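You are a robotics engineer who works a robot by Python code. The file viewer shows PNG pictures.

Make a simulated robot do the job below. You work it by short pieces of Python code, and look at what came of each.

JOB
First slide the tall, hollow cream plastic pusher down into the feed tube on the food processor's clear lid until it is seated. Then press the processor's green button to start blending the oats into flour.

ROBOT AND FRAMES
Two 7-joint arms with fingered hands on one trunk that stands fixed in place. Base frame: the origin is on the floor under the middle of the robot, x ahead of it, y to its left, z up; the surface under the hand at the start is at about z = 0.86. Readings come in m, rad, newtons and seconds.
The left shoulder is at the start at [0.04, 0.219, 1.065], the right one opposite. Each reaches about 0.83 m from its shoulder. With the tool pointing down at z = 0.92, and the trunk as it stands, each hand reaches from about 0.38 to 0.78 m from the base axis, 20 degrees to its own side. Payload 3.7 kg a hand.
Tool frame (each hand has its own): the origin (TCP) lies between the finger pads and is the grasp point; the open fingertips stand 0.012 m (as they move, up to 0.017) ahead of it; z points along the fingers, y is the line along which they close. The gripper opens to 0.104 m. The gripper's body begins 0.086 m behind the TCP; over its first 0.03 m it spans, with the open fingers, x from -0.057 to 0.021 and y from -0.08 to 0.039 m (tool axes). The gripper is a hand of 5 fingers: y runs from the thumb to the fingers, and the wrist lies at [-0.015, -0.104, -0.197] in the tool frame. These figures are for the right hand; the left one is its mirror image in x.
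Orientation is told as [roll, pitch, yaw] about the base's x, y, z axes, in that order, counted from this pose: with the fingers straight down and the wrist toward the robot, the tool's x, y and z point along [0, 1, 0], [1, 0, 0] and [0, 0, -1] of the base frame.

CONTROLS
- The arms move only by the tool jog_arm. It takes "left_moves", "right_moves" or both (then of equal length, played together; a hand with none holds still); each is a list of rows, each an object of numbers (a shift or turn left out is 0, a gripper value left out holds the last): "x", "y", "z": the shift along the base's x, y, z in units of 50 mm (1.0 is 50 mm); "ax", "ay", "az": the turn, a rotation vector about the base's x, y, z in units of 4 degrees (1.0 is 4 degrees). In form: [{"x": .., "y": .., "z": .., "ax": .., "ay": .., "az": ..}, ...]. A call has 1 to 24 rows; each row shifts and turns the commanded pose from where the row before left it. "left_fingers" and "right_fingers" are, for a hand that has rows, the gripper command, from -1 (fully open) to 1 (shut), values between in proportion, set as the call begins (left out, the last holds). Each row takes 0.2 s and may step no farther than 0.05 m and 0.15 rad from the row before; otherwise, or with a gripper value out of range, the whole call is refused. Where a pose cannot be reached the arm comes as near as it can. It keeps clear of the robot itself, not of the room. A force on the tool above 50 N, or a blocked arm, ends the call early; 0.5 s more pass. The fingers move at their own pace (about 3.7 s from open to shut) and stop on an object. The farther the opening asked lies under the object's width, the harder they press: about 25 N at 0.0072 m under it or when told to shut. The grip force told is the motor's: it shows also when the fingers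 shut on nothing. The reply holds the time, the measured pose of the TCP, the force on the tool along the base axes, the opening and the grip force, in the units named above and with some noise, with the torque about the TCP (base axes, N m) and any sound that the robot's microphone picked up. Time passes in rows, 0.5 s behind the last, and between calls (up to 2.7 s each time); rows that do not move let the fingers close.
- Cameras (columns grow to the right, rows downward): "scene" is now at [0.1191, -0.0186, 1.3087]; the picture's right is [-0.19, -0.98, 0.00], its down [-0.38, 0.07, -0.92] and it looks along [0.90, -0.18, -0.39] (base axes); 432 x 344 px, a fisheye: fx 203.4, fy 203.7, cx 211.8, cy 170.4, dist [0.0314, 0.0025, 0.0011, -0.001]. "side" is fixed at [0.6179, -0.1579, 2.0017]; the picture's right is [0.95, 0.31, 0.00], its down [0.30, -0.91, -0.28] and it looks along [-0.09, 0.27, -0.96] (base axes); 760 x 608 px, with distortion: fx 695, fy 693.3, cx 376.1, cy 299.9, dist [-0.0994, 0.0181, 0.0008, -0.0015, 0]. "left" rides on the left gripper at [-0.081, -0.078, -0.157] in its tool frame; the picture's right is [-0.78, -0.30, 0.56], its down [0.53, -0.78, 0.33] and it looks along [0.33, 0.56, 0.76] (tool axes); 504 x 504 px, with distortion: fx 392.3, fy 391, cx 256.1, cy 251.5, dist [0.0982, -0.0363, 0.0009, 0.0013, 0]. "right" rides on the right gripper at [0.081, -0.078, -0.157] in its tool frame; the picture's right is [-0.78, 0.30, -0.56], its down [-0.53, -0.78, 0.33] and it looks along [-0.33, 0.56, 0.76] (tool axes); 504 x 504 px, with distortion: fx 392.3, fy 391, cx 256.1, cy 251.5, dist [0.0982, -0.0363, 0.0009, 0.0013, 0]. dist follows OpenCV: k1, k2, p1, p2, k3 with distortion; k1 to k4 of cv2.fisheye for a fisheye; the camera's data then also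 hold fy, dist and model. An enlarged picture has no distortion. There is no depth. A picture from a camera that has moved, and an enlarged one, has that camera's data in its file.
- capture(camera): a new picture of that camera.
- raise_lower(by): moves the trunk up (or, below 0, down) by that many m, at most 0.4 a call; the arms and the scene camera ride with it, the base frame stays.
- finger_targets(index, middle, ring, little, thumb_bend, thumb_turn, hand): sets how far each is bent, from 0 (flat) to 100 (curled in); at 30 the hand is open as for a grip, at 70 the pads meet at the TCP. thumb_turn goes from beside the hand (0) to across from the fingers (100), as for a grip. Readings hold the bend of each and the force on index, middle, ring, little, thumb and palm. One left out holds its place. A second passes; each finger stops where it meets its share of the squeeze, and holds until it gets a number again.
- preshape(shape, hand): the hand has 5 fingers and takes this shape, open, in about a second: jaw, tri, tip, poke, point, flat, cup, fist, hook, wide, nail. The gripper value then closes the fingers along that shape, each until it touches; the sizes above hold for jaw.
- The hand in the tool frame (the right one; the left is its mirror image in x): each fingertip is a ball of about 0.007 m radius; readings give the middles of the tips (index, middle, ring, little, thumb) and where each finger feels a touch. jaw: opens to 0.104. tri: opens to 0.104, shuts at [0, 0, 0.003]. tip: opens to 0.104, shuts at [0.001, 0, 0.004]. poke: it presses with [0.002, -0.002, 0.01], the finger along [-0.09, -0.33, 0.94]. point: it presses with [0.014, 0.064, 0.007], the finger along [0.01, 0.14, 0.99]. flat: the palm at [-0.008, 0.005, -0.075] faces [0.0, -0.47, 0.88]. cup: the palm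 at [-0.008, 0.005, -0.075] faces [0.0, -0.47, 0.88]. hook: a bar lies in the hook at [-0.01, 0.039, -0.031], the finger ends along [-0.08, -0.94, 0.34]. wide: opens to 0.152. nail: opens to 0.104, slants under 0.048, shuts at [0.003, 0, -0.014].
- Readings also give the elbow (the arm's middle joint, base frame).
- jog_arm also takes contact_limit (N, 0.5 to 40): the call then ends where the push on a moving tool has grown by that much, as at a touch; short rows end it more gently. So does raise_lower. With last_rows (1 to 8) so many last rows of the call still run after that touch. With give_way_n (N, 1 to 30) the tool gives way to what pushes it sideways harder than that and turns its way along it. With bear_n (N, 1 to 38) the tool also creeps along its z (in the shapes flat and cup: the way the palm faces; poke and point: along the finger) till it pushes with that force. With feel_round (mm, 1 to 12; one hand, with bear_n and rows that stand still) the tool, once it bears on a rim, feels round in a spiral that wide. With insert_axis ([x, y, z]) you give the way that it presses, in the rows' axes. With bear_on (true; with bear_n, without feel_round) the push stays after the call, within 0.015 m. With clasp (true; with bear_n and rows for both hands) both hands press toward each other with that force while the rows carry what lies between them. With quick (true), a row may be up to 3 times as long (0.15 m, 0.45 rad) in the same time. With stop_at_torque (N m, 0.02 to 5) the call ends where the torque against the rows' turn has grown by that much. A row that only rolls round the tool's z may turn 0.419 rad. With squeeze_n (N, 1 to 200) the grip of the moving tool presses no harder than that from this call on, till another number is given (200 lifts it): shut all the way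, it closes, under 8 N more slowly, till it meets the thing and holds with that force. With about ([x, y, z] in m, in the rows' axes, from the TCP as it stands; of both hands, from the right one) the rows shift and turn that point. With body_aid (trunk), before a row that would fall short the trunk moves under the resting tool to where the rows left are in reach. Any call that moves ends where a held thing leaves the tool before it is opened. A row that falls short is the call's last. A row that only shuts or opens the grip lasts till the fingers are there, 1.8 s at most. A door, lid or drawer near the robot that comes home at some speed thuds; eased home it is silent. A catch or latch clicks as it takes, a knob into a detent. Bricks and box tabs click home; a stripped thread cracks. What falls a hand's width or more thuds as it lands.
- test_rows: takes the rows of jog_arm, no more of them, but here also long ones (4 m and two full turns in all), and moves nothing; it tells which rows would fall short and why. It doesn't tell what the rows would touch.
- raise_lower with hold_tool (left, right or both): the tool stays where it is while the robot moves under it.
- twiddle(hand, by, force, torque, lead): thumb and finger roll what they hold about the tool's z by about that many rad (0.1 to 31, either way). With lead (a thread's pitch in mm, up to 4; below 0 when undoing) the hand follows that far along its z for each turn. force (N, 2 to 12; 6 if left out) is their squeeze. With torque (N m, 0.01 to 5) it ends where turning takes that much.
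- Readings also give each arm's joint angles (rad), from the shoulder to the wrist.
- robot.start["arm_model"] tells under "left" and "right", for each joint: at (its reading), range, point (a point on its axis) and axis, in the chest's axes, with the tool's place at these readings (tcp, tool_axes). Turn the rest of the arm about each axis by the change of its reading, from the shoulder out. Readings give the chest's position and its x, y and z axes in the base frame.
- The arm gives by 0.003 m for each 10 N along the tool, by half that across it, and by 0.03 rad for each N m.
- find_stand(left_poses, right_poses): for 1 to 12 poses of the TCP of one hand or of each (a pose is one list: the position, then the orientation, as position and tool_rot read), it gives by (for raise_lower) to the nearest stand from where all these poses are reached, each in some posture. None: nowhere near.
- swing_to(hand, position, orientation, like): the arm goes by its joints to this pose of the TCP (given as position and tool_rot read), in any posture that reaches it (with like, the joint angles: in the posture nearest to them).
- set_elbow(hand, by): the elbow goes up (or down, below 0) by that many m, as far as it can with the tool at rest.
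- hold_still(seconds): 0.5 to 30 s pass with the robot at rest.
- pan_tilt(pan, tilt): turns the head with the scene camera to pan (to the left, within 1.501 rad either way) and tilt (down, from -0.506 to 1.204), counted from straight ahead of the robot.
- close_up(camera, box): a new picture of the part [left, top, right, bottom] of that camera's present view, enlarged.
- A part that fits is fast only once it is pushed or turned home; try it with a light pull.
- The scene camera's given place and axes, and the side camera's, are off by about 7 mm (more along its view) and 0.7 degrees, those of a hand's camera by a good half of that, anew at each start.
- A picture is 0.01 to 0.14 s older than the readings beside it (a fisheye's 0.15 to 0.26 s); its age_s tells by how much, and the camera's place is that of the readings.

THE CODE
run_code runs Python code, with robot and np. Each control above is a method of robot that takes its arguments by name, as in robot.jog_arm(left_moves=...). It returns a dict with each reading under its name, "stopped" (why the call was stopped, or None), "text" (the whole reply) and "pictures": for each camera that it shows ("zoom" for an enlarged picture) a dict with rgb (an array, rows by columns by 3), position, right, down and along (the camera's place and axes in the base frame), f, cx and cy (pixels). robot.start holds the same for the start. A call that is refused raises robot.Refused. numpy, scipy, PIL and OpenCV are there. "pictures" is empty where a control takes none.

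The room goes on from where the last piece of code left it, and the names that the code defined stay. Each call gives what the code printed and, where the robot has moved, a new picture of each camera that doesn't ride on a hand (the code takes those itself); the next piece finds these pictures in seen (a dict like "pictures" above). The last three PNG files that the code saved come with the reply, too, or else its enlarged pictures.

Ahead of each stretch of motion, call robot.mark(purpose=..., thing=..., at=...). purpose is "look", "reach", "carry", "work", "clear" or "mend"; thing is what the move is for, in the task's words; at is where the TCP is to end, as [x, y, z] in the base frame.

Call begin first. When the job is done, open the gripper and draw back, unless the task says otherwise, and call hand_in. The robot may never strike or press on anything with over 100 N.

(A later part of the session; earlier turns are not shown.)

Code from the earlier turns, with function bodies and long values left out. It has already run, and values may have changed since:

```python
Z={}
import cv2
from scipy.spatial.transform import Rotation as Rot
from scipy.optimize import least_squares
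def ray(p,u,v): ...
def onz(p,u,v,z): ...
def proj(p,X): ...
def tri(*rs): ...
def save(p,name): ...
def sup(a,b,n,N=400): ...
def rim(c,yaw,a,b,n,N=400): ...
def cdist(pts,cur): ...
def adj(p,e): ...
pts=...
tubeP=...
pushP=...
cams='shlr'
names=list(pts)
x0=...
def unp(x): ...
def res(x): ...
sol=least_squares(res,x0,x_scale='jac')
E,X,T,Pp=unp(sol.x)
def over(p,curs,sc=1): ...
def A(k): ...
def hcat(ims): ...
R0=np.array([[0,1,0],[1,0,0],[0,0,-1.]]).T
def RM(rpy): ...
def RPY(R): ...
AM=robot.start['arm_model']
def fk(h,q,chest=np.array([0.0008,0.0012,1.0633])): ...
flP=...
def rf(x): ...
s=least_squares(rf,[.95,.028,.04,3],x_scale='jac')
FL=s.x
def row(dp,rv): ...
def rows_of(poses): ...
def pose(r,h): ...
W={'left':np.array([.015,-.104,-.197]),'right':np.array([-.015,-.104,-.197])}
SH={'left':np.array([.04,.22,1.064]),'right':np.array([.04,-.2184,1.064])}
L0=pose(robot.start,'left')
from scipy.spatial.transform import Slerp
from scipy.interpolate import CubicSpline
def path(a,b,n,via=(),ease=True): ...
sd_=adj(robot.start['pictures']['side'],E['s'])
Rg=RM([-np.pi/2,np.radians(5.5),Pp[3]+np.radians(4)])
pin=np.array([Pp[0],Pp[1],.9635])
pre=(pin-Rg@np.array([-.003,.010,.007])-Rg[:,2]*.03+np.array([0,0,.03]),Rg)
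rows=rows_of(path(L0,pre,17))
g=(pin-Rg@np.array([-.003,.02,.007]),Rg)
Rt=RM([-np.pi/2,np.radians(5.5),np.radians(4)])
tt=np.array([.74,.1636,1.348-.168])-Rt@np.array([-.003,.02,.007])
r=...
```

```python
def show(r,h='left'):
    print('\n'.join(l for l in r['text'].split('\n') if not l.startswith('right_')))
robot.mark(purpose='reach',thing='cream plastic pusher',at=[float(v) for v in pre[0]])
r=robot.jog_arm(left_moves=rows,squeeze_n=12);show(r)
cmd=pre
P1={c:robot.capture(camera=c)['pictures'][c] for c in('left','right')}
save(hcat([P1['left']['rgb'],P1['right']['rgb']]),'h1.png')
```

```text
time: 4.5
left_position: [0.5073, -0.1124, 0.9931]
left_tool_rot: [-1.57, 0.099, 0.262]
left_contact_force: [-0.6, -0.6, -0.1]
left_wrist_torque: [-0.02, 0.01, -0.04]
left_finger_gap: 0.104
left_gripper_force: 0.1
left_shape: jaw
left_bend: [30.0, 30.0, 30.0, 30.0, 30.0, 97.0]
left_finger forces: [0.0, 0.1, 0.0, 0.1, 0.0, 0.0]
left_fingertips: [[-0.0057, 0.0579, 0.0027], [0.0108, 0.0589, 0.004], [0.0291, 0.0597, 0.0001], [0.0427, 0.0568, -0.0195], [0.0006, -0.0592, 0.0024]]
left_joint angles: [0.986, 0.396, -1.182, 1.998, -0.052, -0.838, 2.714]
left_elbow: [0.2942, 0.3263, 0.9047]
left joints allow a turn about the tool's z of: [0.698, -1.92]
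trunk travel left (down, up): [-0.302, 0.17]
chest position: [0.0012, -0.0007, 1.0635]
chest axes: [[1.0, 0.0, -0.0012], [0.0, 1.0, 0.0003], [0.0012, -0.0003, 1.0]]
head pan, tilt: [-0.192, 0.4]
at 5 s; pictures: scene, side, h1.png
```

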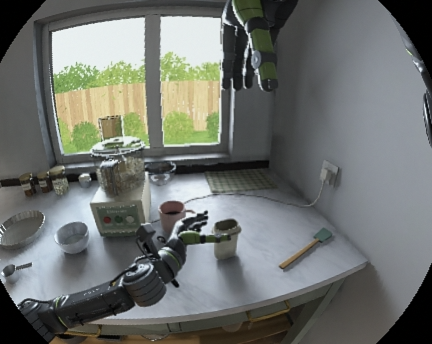

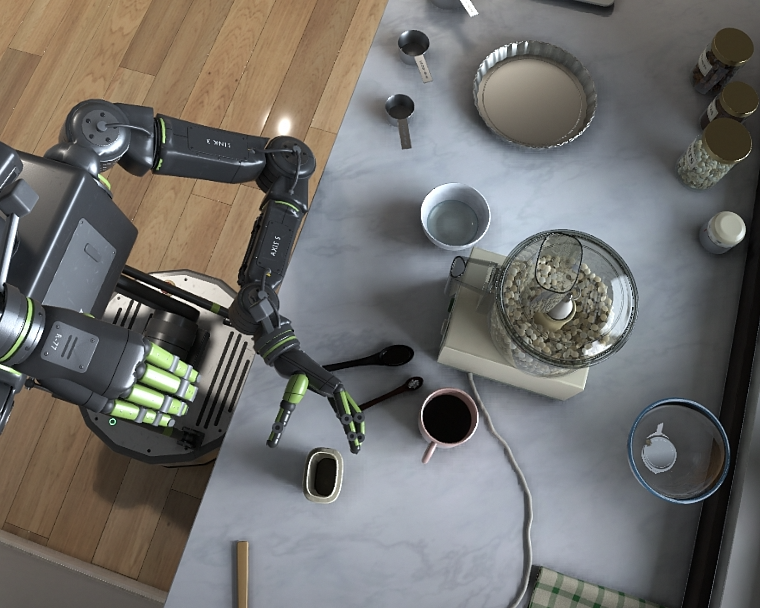

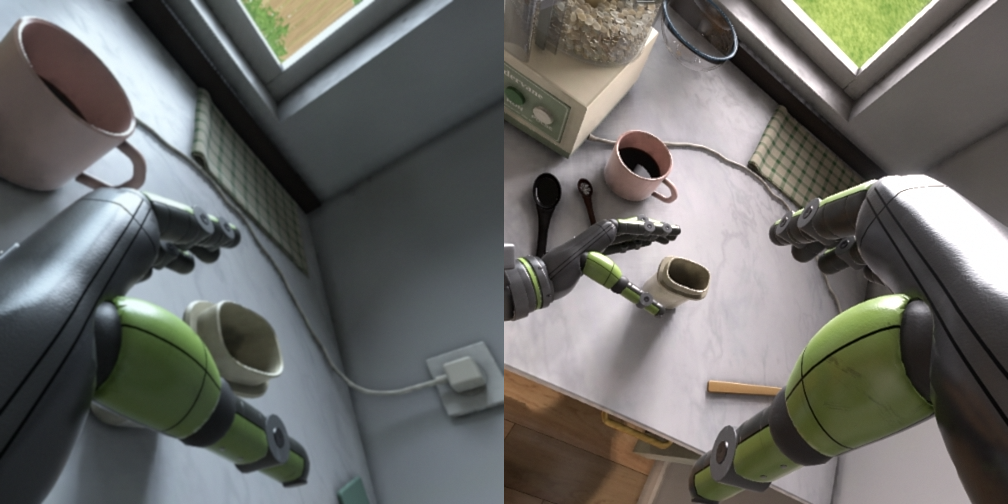

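```python
r1=r
rr=robot.close_up(camera='left',box=[170,280,300,410]);Z['l_push']=rr['pictures']['zoom'];print(rr['text'])
Z['s_f1']=robot.close_up(camera='side',box=[250,385,385,510])['pictures']['zoom']
Z['h_f1']=robot.close_up(camera='scene',box=[175,195,250,270])['pictures']['zoom']
Z['r_f1']=robot.close_up(camera='right',box=[100,205,220,325])['pictures']['zoom']
p,R=pose(r1,'left');tips=np.array(r1['left_fingertips'])@R.T+p
def over2(pc,curs=(),balls=(),sc=1):
    im=over(pc,curs,sc)
    for b in balls:
        u,v=proj(pc,b)[0];rad=.007*pc['f']/((b-pc['position'])@pc['along'])
        cv2.circle(im,(int(round(u*sc)),int(round(v*sc))),int(round(rad*sc)),(255,255,0),1)
    return im
cu=[rim(Pp[:3],*Pp[3:]),rim(np.r_[Pp[:2],FL[0]],Pp[3],*FL[1:])]
save(hcat([over2(A(k),cu,tips) for k in('s_f1','r_f1')]),'o1.png')
save(over2(A('h_f1'),cu,tips,2),'o2.png')
save(hcat([over2(A('l_push'),cu,tips),over2(adj(P1['left'],E['l']),[],tips)]),'o3.png')
print(R.T@(P1['left']['position']-p))
```

```text
3.89 times; it has an f, cx and cy of its own
[-0.0817 -0.0777 -0.1565]
at 5 s; pictures: o1.png, o2.png, o3.png
```

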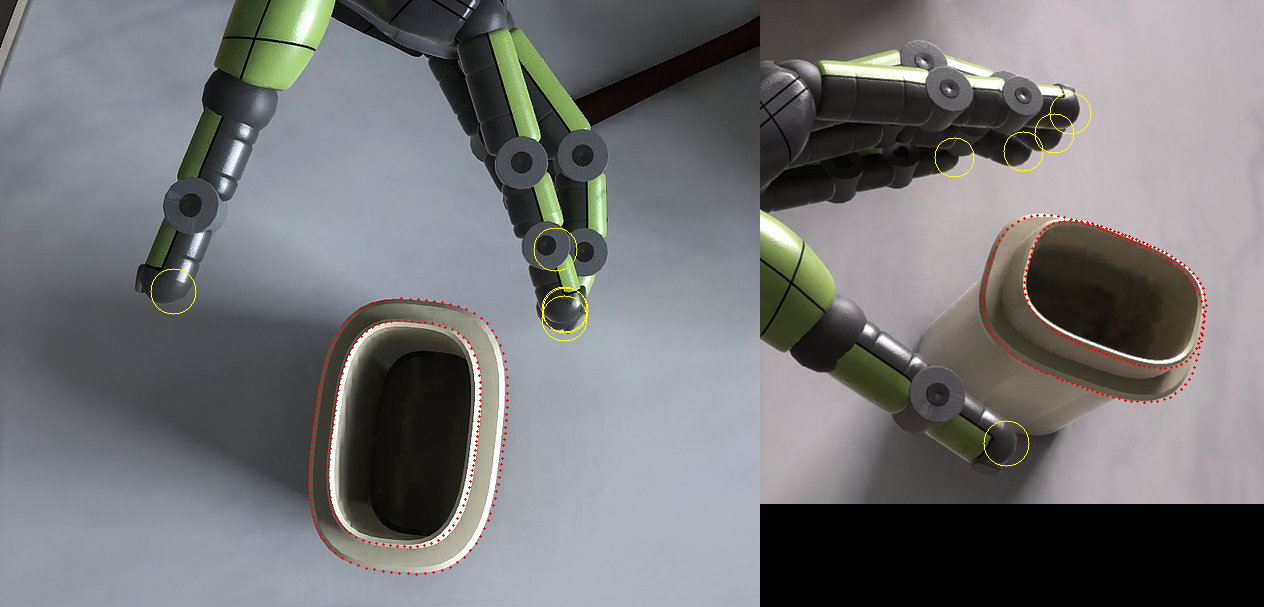

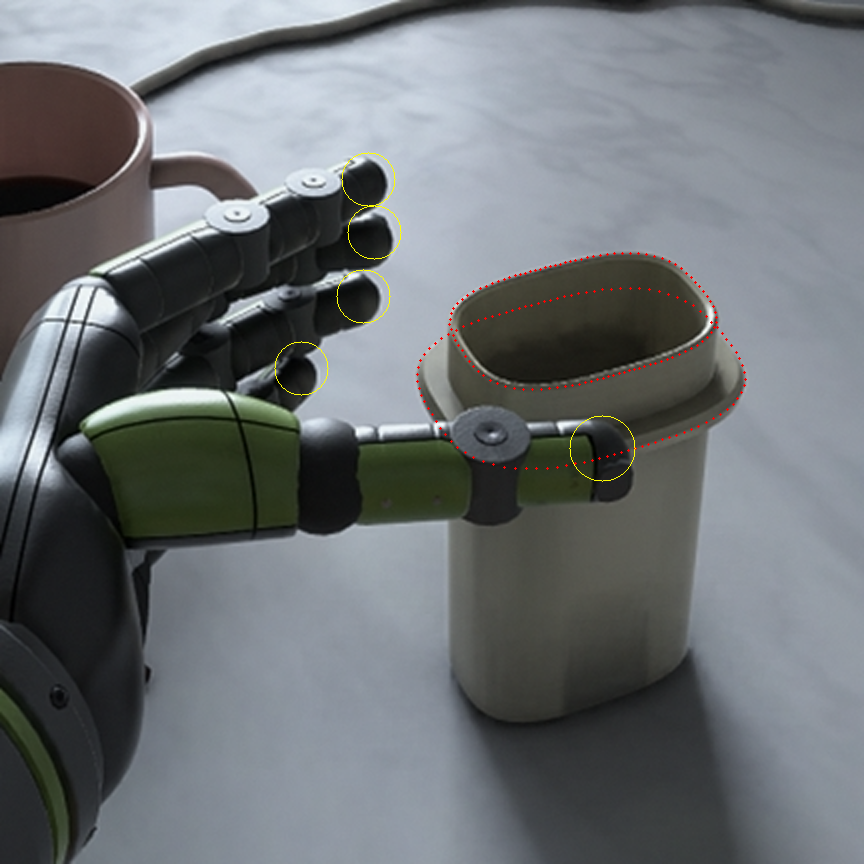

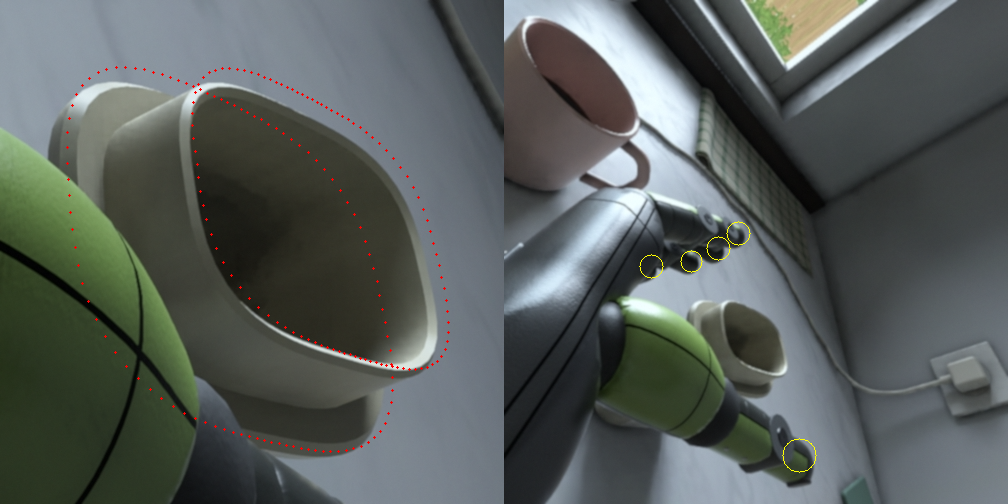

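```python
Z['l_f1']=robot.close_up(camera='left',box=[160,190,260,290])['pictures']['zoom']
Z['l_t1']=robot.close_up(camera='left',box=[235,400,335,500])['pictures']['zoom']
save(hcat([over2(A('l_f1'),[],tips),over2(A('l_t1'),[],tips)]),'o1.png')
save(cv2.resize(Z['l_push']['rgb'],None,fx=2,fy=2,interpolation=cv2.INTER_CUBIC),'o2.png')
def gam(im,g=.6): return (255*(np.asarray(im)/255.)**g).astype(np.uint8)
save(hcat([cv2.resize(gam(Z[k]['rgb']),None,fx=2,fy=2,interpolation=cv2.INTER_CUBIC) for k in ('r_f1','h_f1')]),'o3.png')
```

```text
at 5 s; pictures: o1.png, o2.png, o3.png
```

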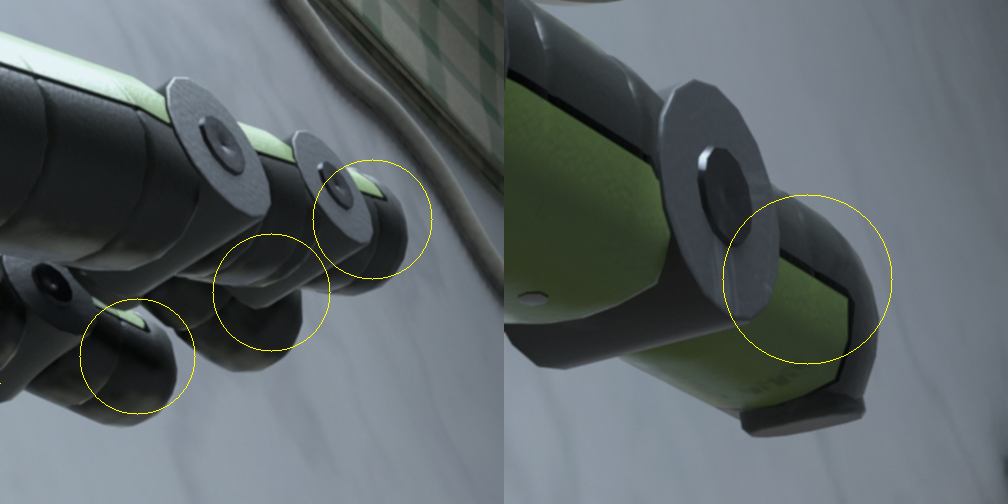

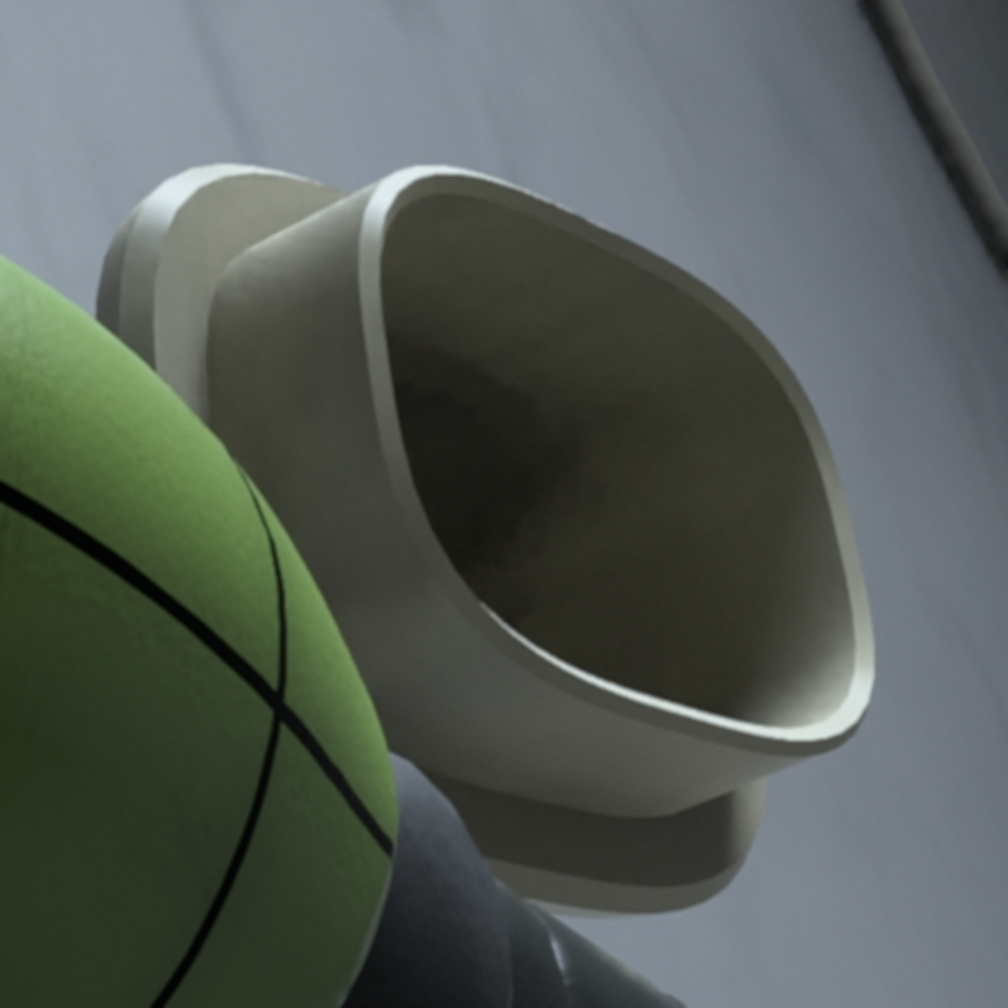

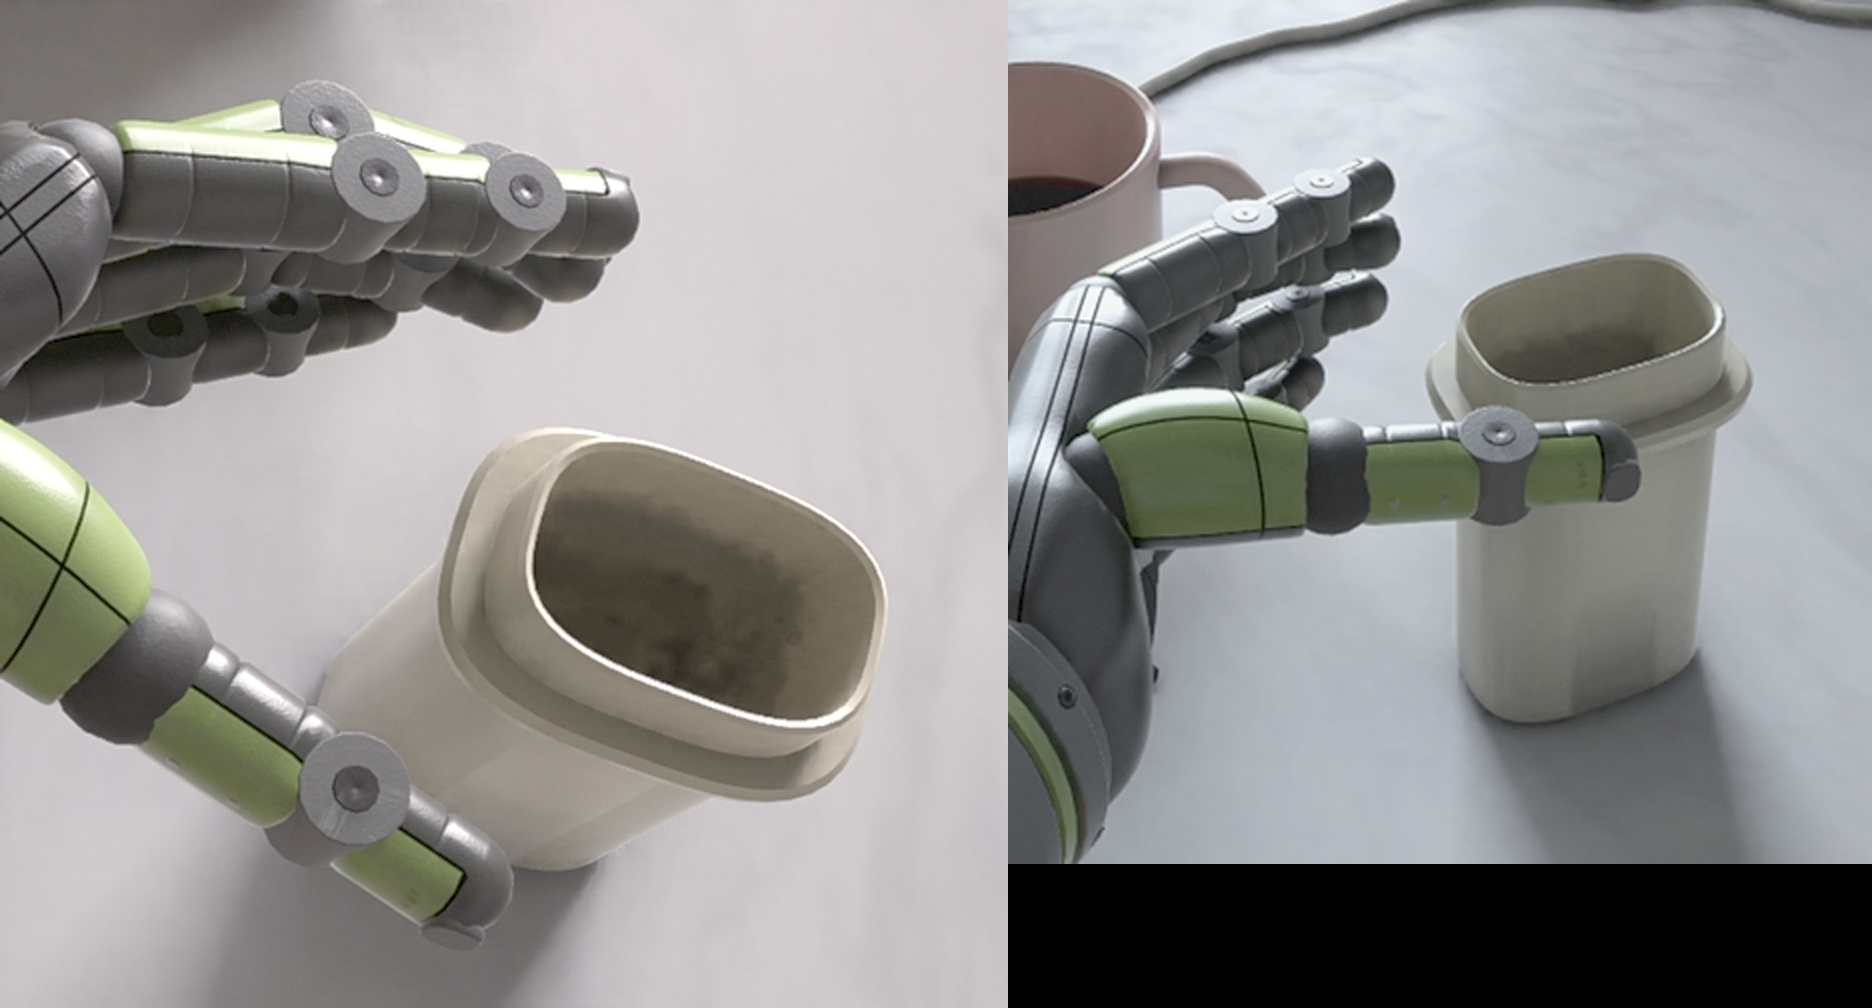

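```python
known=[] # (picture, 3D point, pixel, sigma px)
for k,sg,d in [('s_f1',3,{0:(563,307),4:(170,284)}),('r_f1',3,{0:(300,107),1:(282,131),2:(251,147),4:(234,441)}),
  ('h_f1',2,{0:(181,90.5),1:(183.5,120),2:(177.5,149),3:(146,188.5),4:(298,226)}),
  ('l_f1',7,{0:(350,234),1:(245,314),2:(121,368),4:(292,289)})]:
    for i,uv in d.items(): known.append((k,tips[i].copy(),uv,sg))
pushP['l_push']=[(u/2,v/2) for u,v in [(430,165),(385,182),(362,220),(359,290),(372,400),(396,500),(440,580),(500,645),(580,697),(690,736),(790,756),(845,740),(872,690),(868,600),(845,490),(808,395),(750,322),(670,262),(580,217),(500,180)]]
colP={'l_push':[(u/2,v/2) for u,v in [(225,270),(208,320),(207,400),(450,778),(540,803),(630,816),(680,812)]],
      'r_f1':[(u/2,v/2) for u,v in [(492,530),(484,590),(500,640),(560,690),(650,730),(740,754),(790,752)]]}
def A(k,EE=None,N=None):
    EE=EE or E;q=adj(Z[k],EE[k[0]]);N=NN if N is None else N
    return adj(q,N[k]) if k in N else q
nk=['l_push','l_tube','l_but','r_push','r_but','r_f1','h_f1']
def res2(y):
    x=y[:len(x0)];N={k:y[len(x0)+6*i:len(x0)+6*i+6] for i,k in enumerate(nk)};col=y[-3:]
    E,X,T,Pp=unp(x);r=[];C={k:A(k,E,N) for k in Z}
    for c in cams:
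        s=1 if c in 'sh' else .55
        r+=list(E[c][:3]/(np.array([.004,.004,.006])*s))+list(E[c][3:]/(.007*s))
    for k in nk: r+=list(N[k][:3]/.0004)+list(N[k][3:]/.001)
    for n in names:
        for k,uv in pts[n].items(): r+=list((proj(C[k],X[n])[0]-uv)/1.5)
    for PP,t in((tubeP,T),(pushP,Pp),(colP,np.r_[Pp[:2],col[0],Pp[3],col[1:],Pp[6]])):
        cur=rim(t[:3],*t[3:])
        for k,v in PP.items(): r+=list(cdist(v,proj(C[k],cur))/1.5)
    for k,Xk,uv,sg in known: r+=list((proj(C[k],Xk)[0]-uv)/sg)
    return np.array(r)
y0=np.r_[sol.x,np.zeros(6*len(nk)),.954,.023,.034]
s2=least_squares(res2,y0,x_scale='jac')
E,X,T,Pp=unp(s2.x[:len(x0)]);NN={k:s2.x[len(x0)+6*i:len(x0)+6*i+6] for i,k in enumerate(nk)};COL=s2.x[-3:]
print(E,X,T,Pp,COL,s2.cost,len(s2.fun),sep='\n')
s=least_squares(rf,[.95,.028,.04,3],x_scale='jac');FL=s.x;print('flange',FL,np.std(s.fun))
botP={'h_f1':[(u/2,v/2) for u,v in [(452,668),(470,700),(495,718),(530,722),(600,703),(660,678),(686,655)]],'r_push':[(48,320),(62,352),(100,376),(160,398),(215,408),(240,404)]}
def rb(x): return np.concatenate([cdist(v,proj(A(k),rim(np.r_[Pp[:2],x[0]],Pp[3],x[1],x[2],3))) for k,v in botP.items()])
s=least_squares(rb,[.86,.022,.033],x_scale='jac');BOT=s.x;print('bottom',BOT,np.std(s.fun))
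```

```text
{'s': array([-0.0256,  0.0118, -0.0497,  0.0143,  0.0157,  0.0253]), 'h': array([ 0.0058, -0.0041, -0.0311, -0.0032,  0.023 ,  0.0146]), 'l': array([ 0.031 ,  0.0235, -0.0528,  0.0279, -0.054 , -0.0126]), 'r': array([ 0.0034, -0.0005, -0.0341, -0.0129,  0.0043,  0.0151])}
{'green': array([0.6327, 0.1674, 0.946 ]), 'pulse': array([0.6312, 0.1278, 0.9454]), 'red': array([0.6358, 0.2081, 0.9438]), 'FR': array([0.6391, 0.0796, 1.0071]), 'FL': array([0.6429, 0.2544, 1.006 ]), 'FRb': array([0.6395, 0.0818, 0.8884]), 'FLb': array([0.6468, 0.2578, 0.8878]), 'pin': array([0.7812, 0.1616, 1.1498])}
[ 0.74    0.1595  1.2514 -0.0385  0.0267  0.0399  3.0509]
[ 0.5151 -0.1555  0.973   0.1789  0.0238  0.035   2.9712]
[0.9549 0.024  0.0355]
6977.924998999179
272
flange [0.9547 0.0305 0.0426 2.9333] 2.121317107867089
bottom [0.8748 0.0277 0.0427] 4.759718985631905
at 5 s; pictures: none, as the robot has not moved
```

```python
known[-1]=('l_t1',)+known[-1][1:]
s2=least_squares(res2,y0,x_scale='jac')
E,X,T,Pp=unp(s2.x[:len(x0)]);NN={k:s2.x[len(x0)+6*i:len(x0)+6*i+6] for i,k in enumerate(nk)};COL=s2.x[-3:]
print(E,X,T,Pp,COL,s2.cost,len(s2.fun),sep='\n')
s=least_squares(rf,[.95,.028,.04,3],x_scale='jac');FL=s.x;print('flange',FL,np.std(s.fun))
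s=least_squares(rb,[.86,.022,.033],x_scale='jac');BOT=s.x;print('bottom',BOT,np.std(s.fun))
print(s2.fun[-2*len(known):])
# where the hand stands now, from its camera
c=robot.capture(camera='left');print(c['text']);pc=c['pictures']['left'];print(pc['position'],P1['left']['position'],Z['l_push']['position'])
```

```text
{'s': array([-0.0006,  0.0023, -0.0021, -0.0028, -0.0007,  0.0121]), 'h': array([ 0.0041,  0.0024, -0.0001, -0.0001,  0.0116, -0.0001]), 'l': array([ 0.0046, -0.0023, -0.0065,  0.0013,  0.0028, -0.0032]), 'r': array([-0.0015, -0.0027,  0.0023,  0.0032, -0.0009, -0.0004])}
{'green': array([0.6359, 0.162 , 0.9406]), 'pulse': array([0.6351, 0.1241, 0.9399]), 'red': array([0.638 , 0.2007, 0.939 ]), 'FR': array([0.6441, 0.0792, 0.9998]), 'FL': array([0.6446, 0.2453, 0.9997]), 'FRb': array([0.6431, 0.0791, 0.8847]), 'FLb': array([0.643 , 0.2452, 0.8888]), 'pin': array([0.7791, 0.1611, 1.1363])}
[ 0.7404  0.161   1.2349 -0.0095  0.0251  0.0373  3.0931]
[ 0.5286 -0.1496  0.9693  0.1967  0.022   0.0333  2.9741]
[0.9546 0.0221 0.0336]
52.35157417991468
272
flange [0.9521 0.0294 0.0409 2.9256] 1.5594573431815253
bottom [0.8627 0.0226 0.0332] 1.593017510073284
[ 0.2139 -1.4764  0.4104  0.026   0.0806  0.9606  0.8333 -0.0954  0.8187
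  0.4828  0.2241 -0.3471 -0.2498  0.3185 -0.0089 -1.095   0.1265  0.3906
  0.5319 -1.308  -0.0752  0.1435  0.6302 -0.2321  1.318  -1.2338 -0.1068
  0.2522 -1.5988  1.2274]
taken
[0.3999 0.0208 1.0822] [0.3999 0.0208 1.0822] [0.3999 0.0208 1.0822]
at 5 s; pictures: none, as the robot has not moved
```

```python
def ik(h,p,R,q0,chest,ez=None):
    rg=np.array(AM[h]['range'])
    def f(q):
        a,B,P=fk(h,q,chest)
        r=list((a-p)*100)+list(Rot.from_matrix(B@R.T).as_rotvec()*30)+list((q-q0)*.02)
        if ez is not None: r.append((P[3][2]-ez)*5)
        return r
    s=least_squares(f,np.clip(q0,rg[:,0]+1e-3,rg[:,1]-1e-3),bounds=(rg[:,0],rg[:,1]))
    a,B,P=fk(h,s.x,chest);return s.x,P[3],float(np.linalg.norm(a-p))
q0=np.array(r1['left_joint angles']);ch=np.array(r1['chest position'])
Rg=RM([-np.pi/2,np.radians(5.5),Pp[3]+np.radians(8)]);loc=np.array([-.003,.005,.008])
g=(np.array([Pp[0],Pp[1],.9635])-Rg@loc,Rg)
Rt=RM([-np.pi/2,np.radians(5.5),-.005+np.radians(8)])
for dz in (0,.08,.17):
    print(dz,ik('left',*g,q0,ch+[0,0,dz]))
q=ik('left',*g,q0,ch+[0,0,.17])[0]
for z in (1.348,1.25):
    tt=np.array([T[0],T[1],z])-Rt@loc;print(z,np.linalg.norm(tt+Rt@W['left']-SH['left']-[0,0,.17]),ik('left',tt,Rt,q,ch+[0,0,.17]))
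cur=pose(r1,'left')
for dl in (0,2,4,6):
    R=RM([-np.pi/2,np.radians(5.5),np.radians(dl)]);tt=np.array([T[0],T[1],1.345-.17])-R@loc
    print(dl,np.linalg.norm(tt+R@W['left']-SH['left']),robot.test_rows(left_moves=rows_of([cur,(np.array([.6,0,1.19]),R),(tt,R)]))['text'][:200])
```

```text
0 (array([ 0.9068,  0.2635, -1.2049,  1.8712, -0.235 , -0.8709,  2.7583]), array([0.2901, 0.2827, 0.8784]), 4.873540700088777e-08)
0.08 (array([ 0.7268,  0.2529, -1.2074,  1.7434, -0.479 , -0.7054,  2.8575]), array([0.2532, 0.2794, 0.9162]), 1.3317892332411016e-07)
0.17 (array([ 0.4943,  0.172 , -1.083 ,  1.5174, -0.8382, -0.4569,  3.002 ]), array([0.1987, 0.255 , 0.9611]), 4.08333875189353e-07)
1.348 0.5880462521134568 (array([ 2.0794,  0.458 , -2.5656,  0.8252,  0.9789,  0.7199,  3.002 ]), array([0.3014, 0.3484, 1.3606]), 0.008588515046547332)
1.25 0.5783792041175759 (array([ 1.7953,  0.5591, -2.1476,  0.7961,  0.5977,  0.6591,  3.002 ]), array([0.3138, 0.372 , 1.2856]), 1.5313532762933175e-06)
0 0.6167249277746583 left hand would fall short: row 2 (row 2: the arm is stretched; short by 0.004 m and 0.0 rad; the last pose is in reach with the trunk moved by 0.05 m; with body_aid the robot looks for a place from w
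2 0.6090077698964316 every row is in reach
left fingertips at the last pose, as now bent (base frame): [[0.794, 0.166, 1.173], [0.793, 0.165, 1.156], [0.792, 0.169, 1.139], [0.787, 0.188, 1.124], [0.677, 0.163, 1.178]]
4 0.6013820855294351 every row is in reach
left fingertips at the last pose, as now bent (base frame): [[0.793, 0.168, 1.173], [0.793, 0.167, 1.156], [0.792, 0.171, 1.139], [0.786, 0.189, 1.124], [0.676, 0.16, 1.178]]
6 0.593860866650213 every row is in reach
left fingertips at the last pose, as now bent (base frame): [[0.793, 0.17, 1.173], [0.792, 0.169, 1.156], [0.791, 0.173, 1.139], [0.785, 0.191, 1.124], [0.676, 0.158, 1.178]]
at 5 s; pictures: scene, side
```

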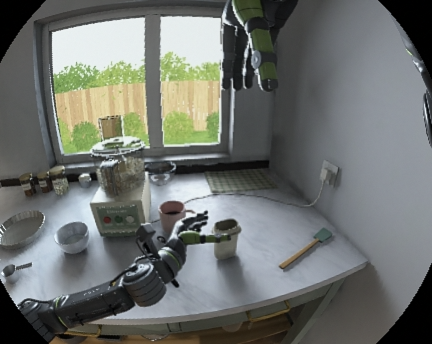

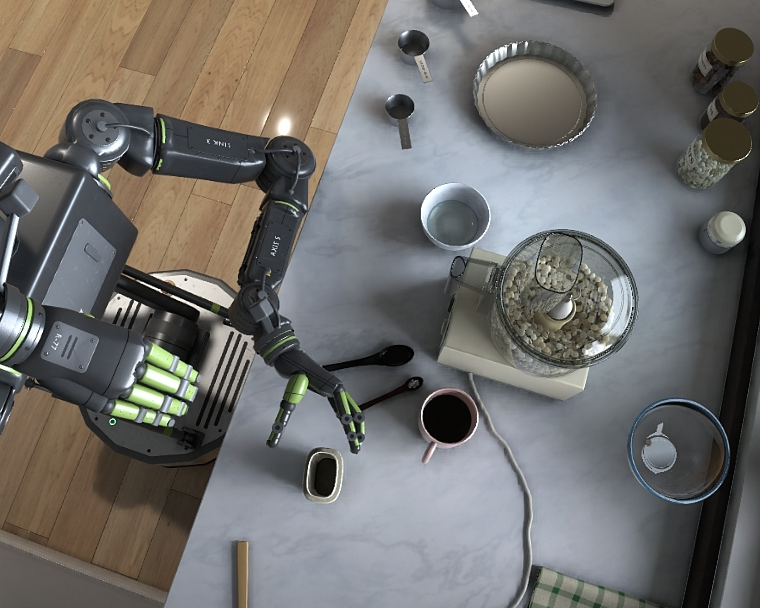

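```python
a=robot.close_up(camera='side',box=[220,110,380,290])['pictures']['zoom']
b=robot.close_up(camera='scene',box=[0,250,130,344])['pictures']['zoom']
Z['s_el']=a
print(proj(A('s_el'),[r1['left_elbow'],[.348,.326,.86],[.348,.326,.905],[.348,.25,.92]]))
```

```text
[[331.6723 201.5855]
 [435.7877 266.8455]
 [428.302  229.3831]
 [377.5269 345.9318]]
at 5 s; pictures: 080_zoom.png, 081_zoom.png
```

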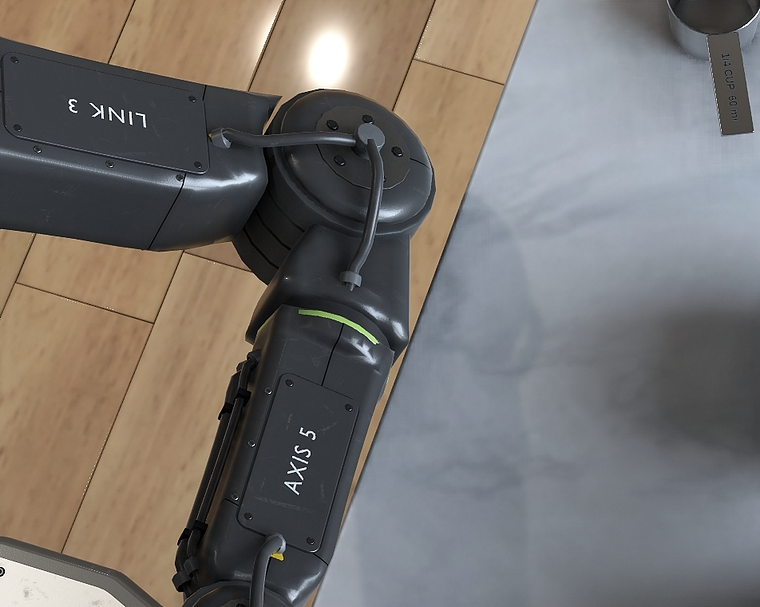

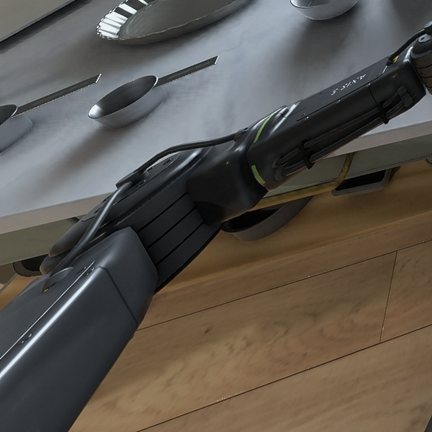

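```python
robot.mark(purpose='reach',thing='cream plastic pusher',at=[float(v) for v in g[0]])
r=robot.raise_lower(by=0.05,hold_tool='left');print(r['stopped'],r['left_position'],r['left_elbow'])
r=robot.finger_targets(index=47,thumb_bend=47,hand='left');show(r);r2=r
Z['s_f2']=robot.close_up(camera='side',box=[250,385,385,510])['pictures']['zoom']
Z['l_f2']=robot.capture(camera='left')['pictures']['left']
p,R=pose(r2,'left');tips2=np.array(r2['left_fingertips'])@R.T+p;print(tips2)
cu=[rim(Pp[:3],*Pp[3:]),rim(np.r_[Pp[:2],FL[0]],Pp[3],*FL[1:])]
save(hcat([over2(A(k),cu,tips2) for k in('s_f2','l_f2')]),'o1.png')
```

```text
None [0.5086, -0.1133, 0.9922] [0.2727, 0.3224, 0.9233]
time: 7.2
left_position: [0.5087, -0.1135, 0.9922]
left_tool_rot: [-1.57, 0.099, 0.262]
left_contact_force: [0.0, -0.3, 0.0]
left_mean force: [-0.01, -0.11, 0.14]
left_wrist_torque: [0.0, -0.03, -0.01]
left_finger_gap: 0.0759
left_gripper_force: 0.1
left_shape: fingers
left_bend: [36.0, 30.0, 30.0, 30.0, 51.0, 97.0]
left_finger forces: [0.1, 0.0, 0.0, 0.0, 0.0, 0.1]
left_fingertips: [[-0.0071, 0.051, 0.0056], [0.0108, 0.0589, 0.004], [0.0291, 0.0597, 0.0001], [0.0427, 0.0568, -0.0195], [-0.0023, -0.0382, 0.0037]]
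left_joint angles: [0.86, 0.394, -1.194, 1.943, -0.201, -0.744, 2.749]
left_elbow: [0.2727, 0.3224, 0.9233]
trunk travel left (down, up): [-0.352, 0.12]
chest position: [0.0021, -0.0013, 1.1146]
chest axes: [[1.0, 0.0, -0.0014], [0.0, 1.0, 0.0003], [0.0014, -0.0003, 1.0]]
head pan, tilt: [-0.192, 0.4]
[[ 0.5598 -0.1056  0.9942]
 [ 0.5653 -0.1025  0.9756]
 [ 0.5633 -0.0989  0.9573]
 [ 0.5542 -0.0811  0.9441]
 [ 0.4732 -0.1269  0.9983]]
at 7 s; pictures: scene, side, o1.png
```

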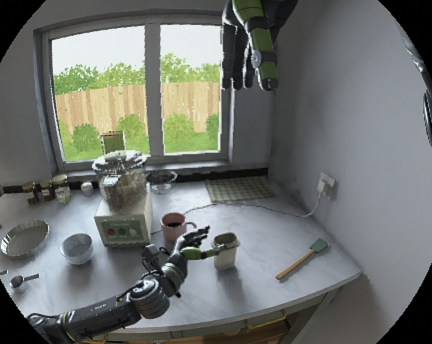

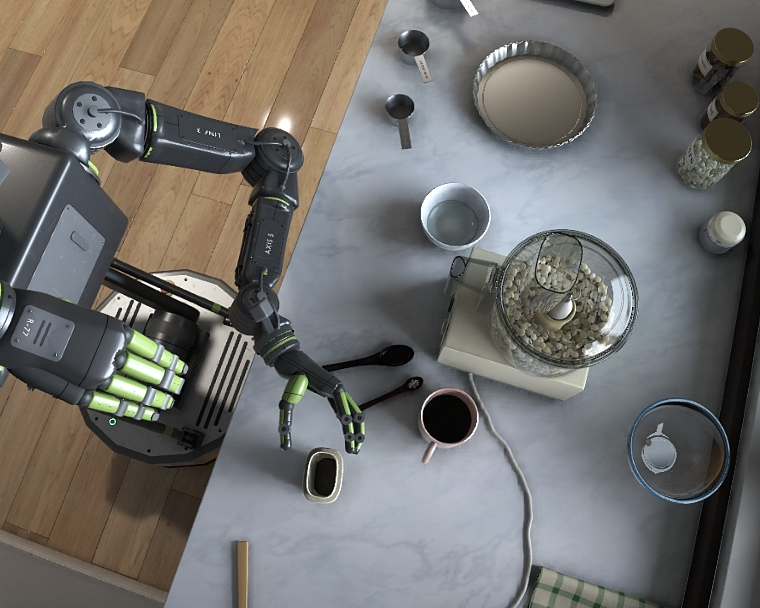

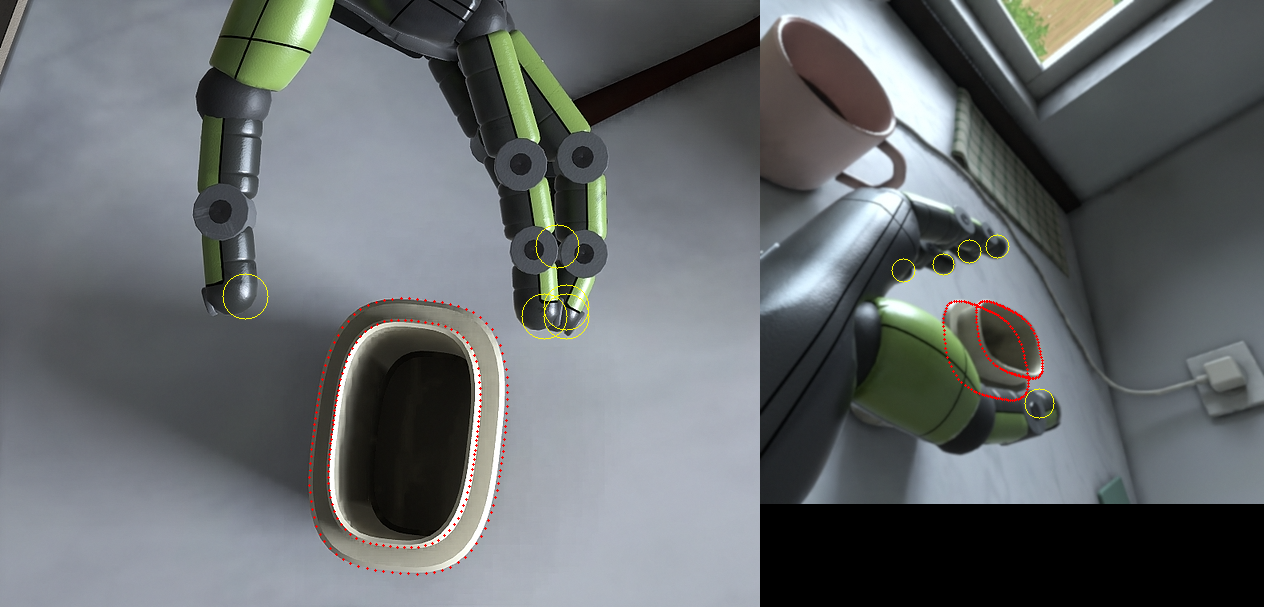

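```python
c=robot.close_up(camera='side',box=[250,385,385,510]);Z['s_f3']=c['pictures']['zoom'];print(c.keys())
Z['l_f3']=robot.capture(camera='left')['pictures']['left']
Z['h_f3']=robot.close_up(camera='scene',box=[175,210,250,285])['pictures']['zoom']
save(hcat([over2(A(k),cu,tips2) for k in('s_f3','l_f3')]),'o1.png')
save(over2(A('h_f3'),cu,tips2,2),'o2.png')
```

```text
dict_keys(['stopped', 'text', '4.76 times; it has an f, cx and cy of its own', 'pictures'])
at 7 s; pictures: o1.png, o2.png
```

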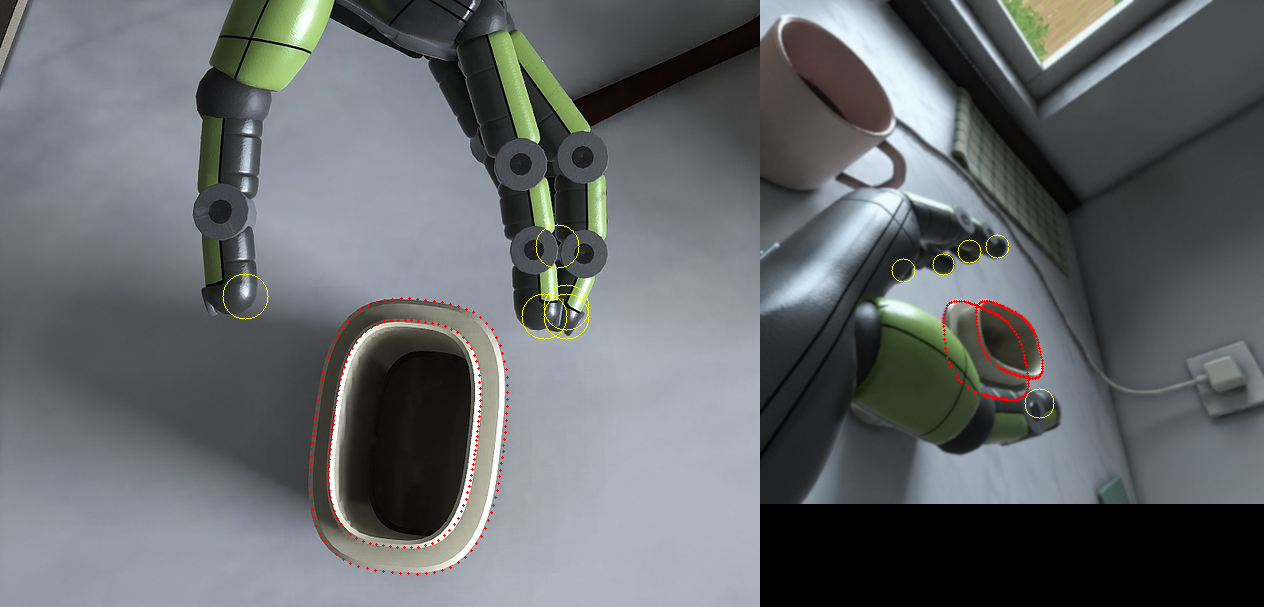

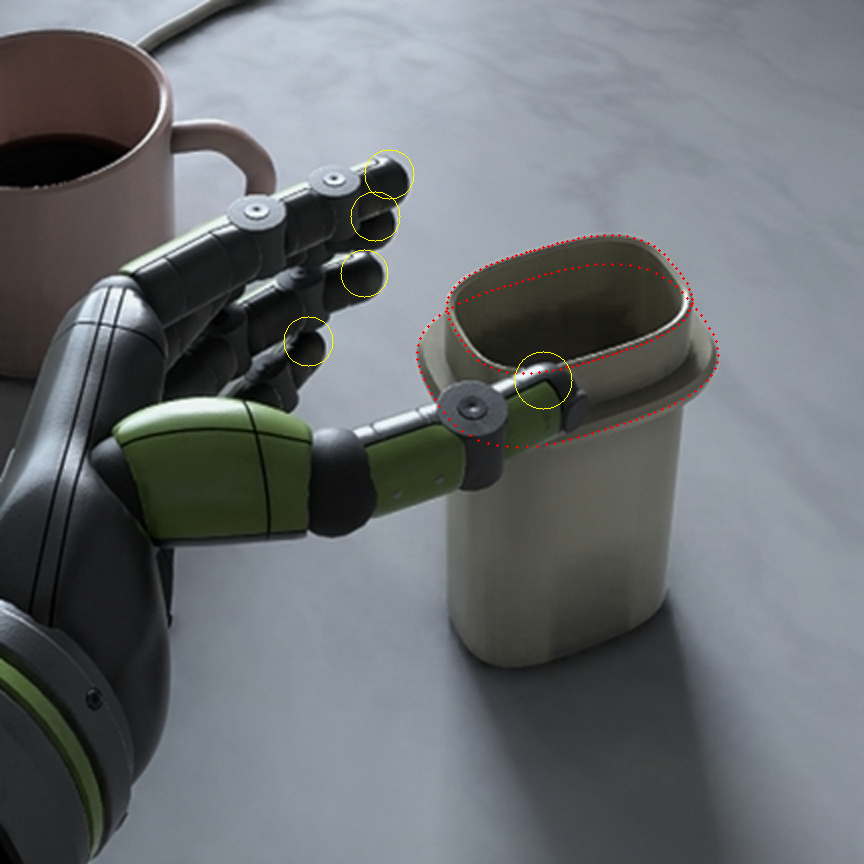

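```python
loc=np.array([-.004,.005,.006])
g=(np.array([Pp[0],Pp[1],.9637])-Rg@loc,Rg)
cur=pose(r2,'left')
rows=rows_of(path(cur,g,7,via=[(cur[0]+g[0])/2+np.array([.002,-.004,.004])]))
print(g[0],robot.test_rows(left_moves=rows)['text'])
robot.mark(purpose='reach',thing='cream plastic pusher',at=[float(v) for v in g[0]])
r=robot.jog_arm(left_moves=rows);show(r);r3=r
def look(r,tag):
    Z['s_'+tag]=robot.close_up(camera='side',box=[265,410,375,520])['pictures']['zoom']
    Z['l_'+tag]=robot.close_up(camera='left',box=[140,190,380,430])['pictures']['zoom']
    Z['h_'+tag]=robot.close_up(camera='scene',box=[190,215,255,280])['pictures']['zoom']
    p,R=pose(r,'left');tp=np.array(r['left_fingertips'])@R.T+p
    print('tips in pusher frame',Rot.from_euler('z',-Pp[3]).apply(tp-Pp[:3]))
    save(hcat([over2(A(k+tag),cu,tp) for k in('s_','l_')]),'o1.png')
    save(gam(over2(A('h_'+tag),cu,tp,2)),'o2.png')
look(r3,'g1')
```

```text
[ 0.5215 -0.1457  0.9602] every row is in reach
left fingertips at the last pose, as now bent (base frame): [[0.571, -0.133, 0.963], [0.577, -0.13, 0.944], [0.575, -0.127, 0.927], [0.565, -0.11, 0.913], [0.486, -0.161, 0.968]]
time: 8.9
left_position: [0.5212, -0.1469, 0.96]
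left_tool_rot: [-1.568, 0.097, 0.336]
left_contact_force: [0.2, -0.4, -0.5]
left_wrist_torque: [-0.02, 0.02, 0.01]
left_finger_gap: 0.0711
left_gripper_force: 0.0
left_shape: fingers
left_bend: [38.0, 30.0, 30.0, 30.0, 50.0, 97.0]
left_finger forces: [0.1, 0.0, 0.0, 0.0, 0.0, 0.0]
left_fingertips: [[-0.0073, 0.048, 0.0051], [0.0108, 0.0589, 0.004], [0.0291, 0.0597, 0.0001], [0.0427, 0.0568, -0.0195], [-0.0028, -0.038, 0.0034]]
left_joint angles: [0.689, 0.206, -1.091, 1.796, -0.349, -0.735, 2.642]
left_elbow: [0.2504, 0.2676, 0.8784]
left joints allow a turn about the tool's z of: [0.524, -2.269]
trunk travel left (down, up): [-0.352, 0.12]
chest position: [0.002, -0.0017, 1.1149]
chest axes: [[1.0, 0.0, -0.0013], [0.0, 1.0, 0.0007], [0.0013, -0.0007, 1.0]]
head pan, tilt: [-0.192, 0.4]
tips in pusher frame [[ 0.042   0.0058 -0.0067]
 [ 0.0509  0.0082 -0.0258]
 [ 0.0493  0.012  -0.0441]
 [ 0.0425  0.0308 -0.0573]
 [-0.0434 -0.0045 -0.0029]]
at 9 s; pictures: scene, side, o1.png, o2.png
```

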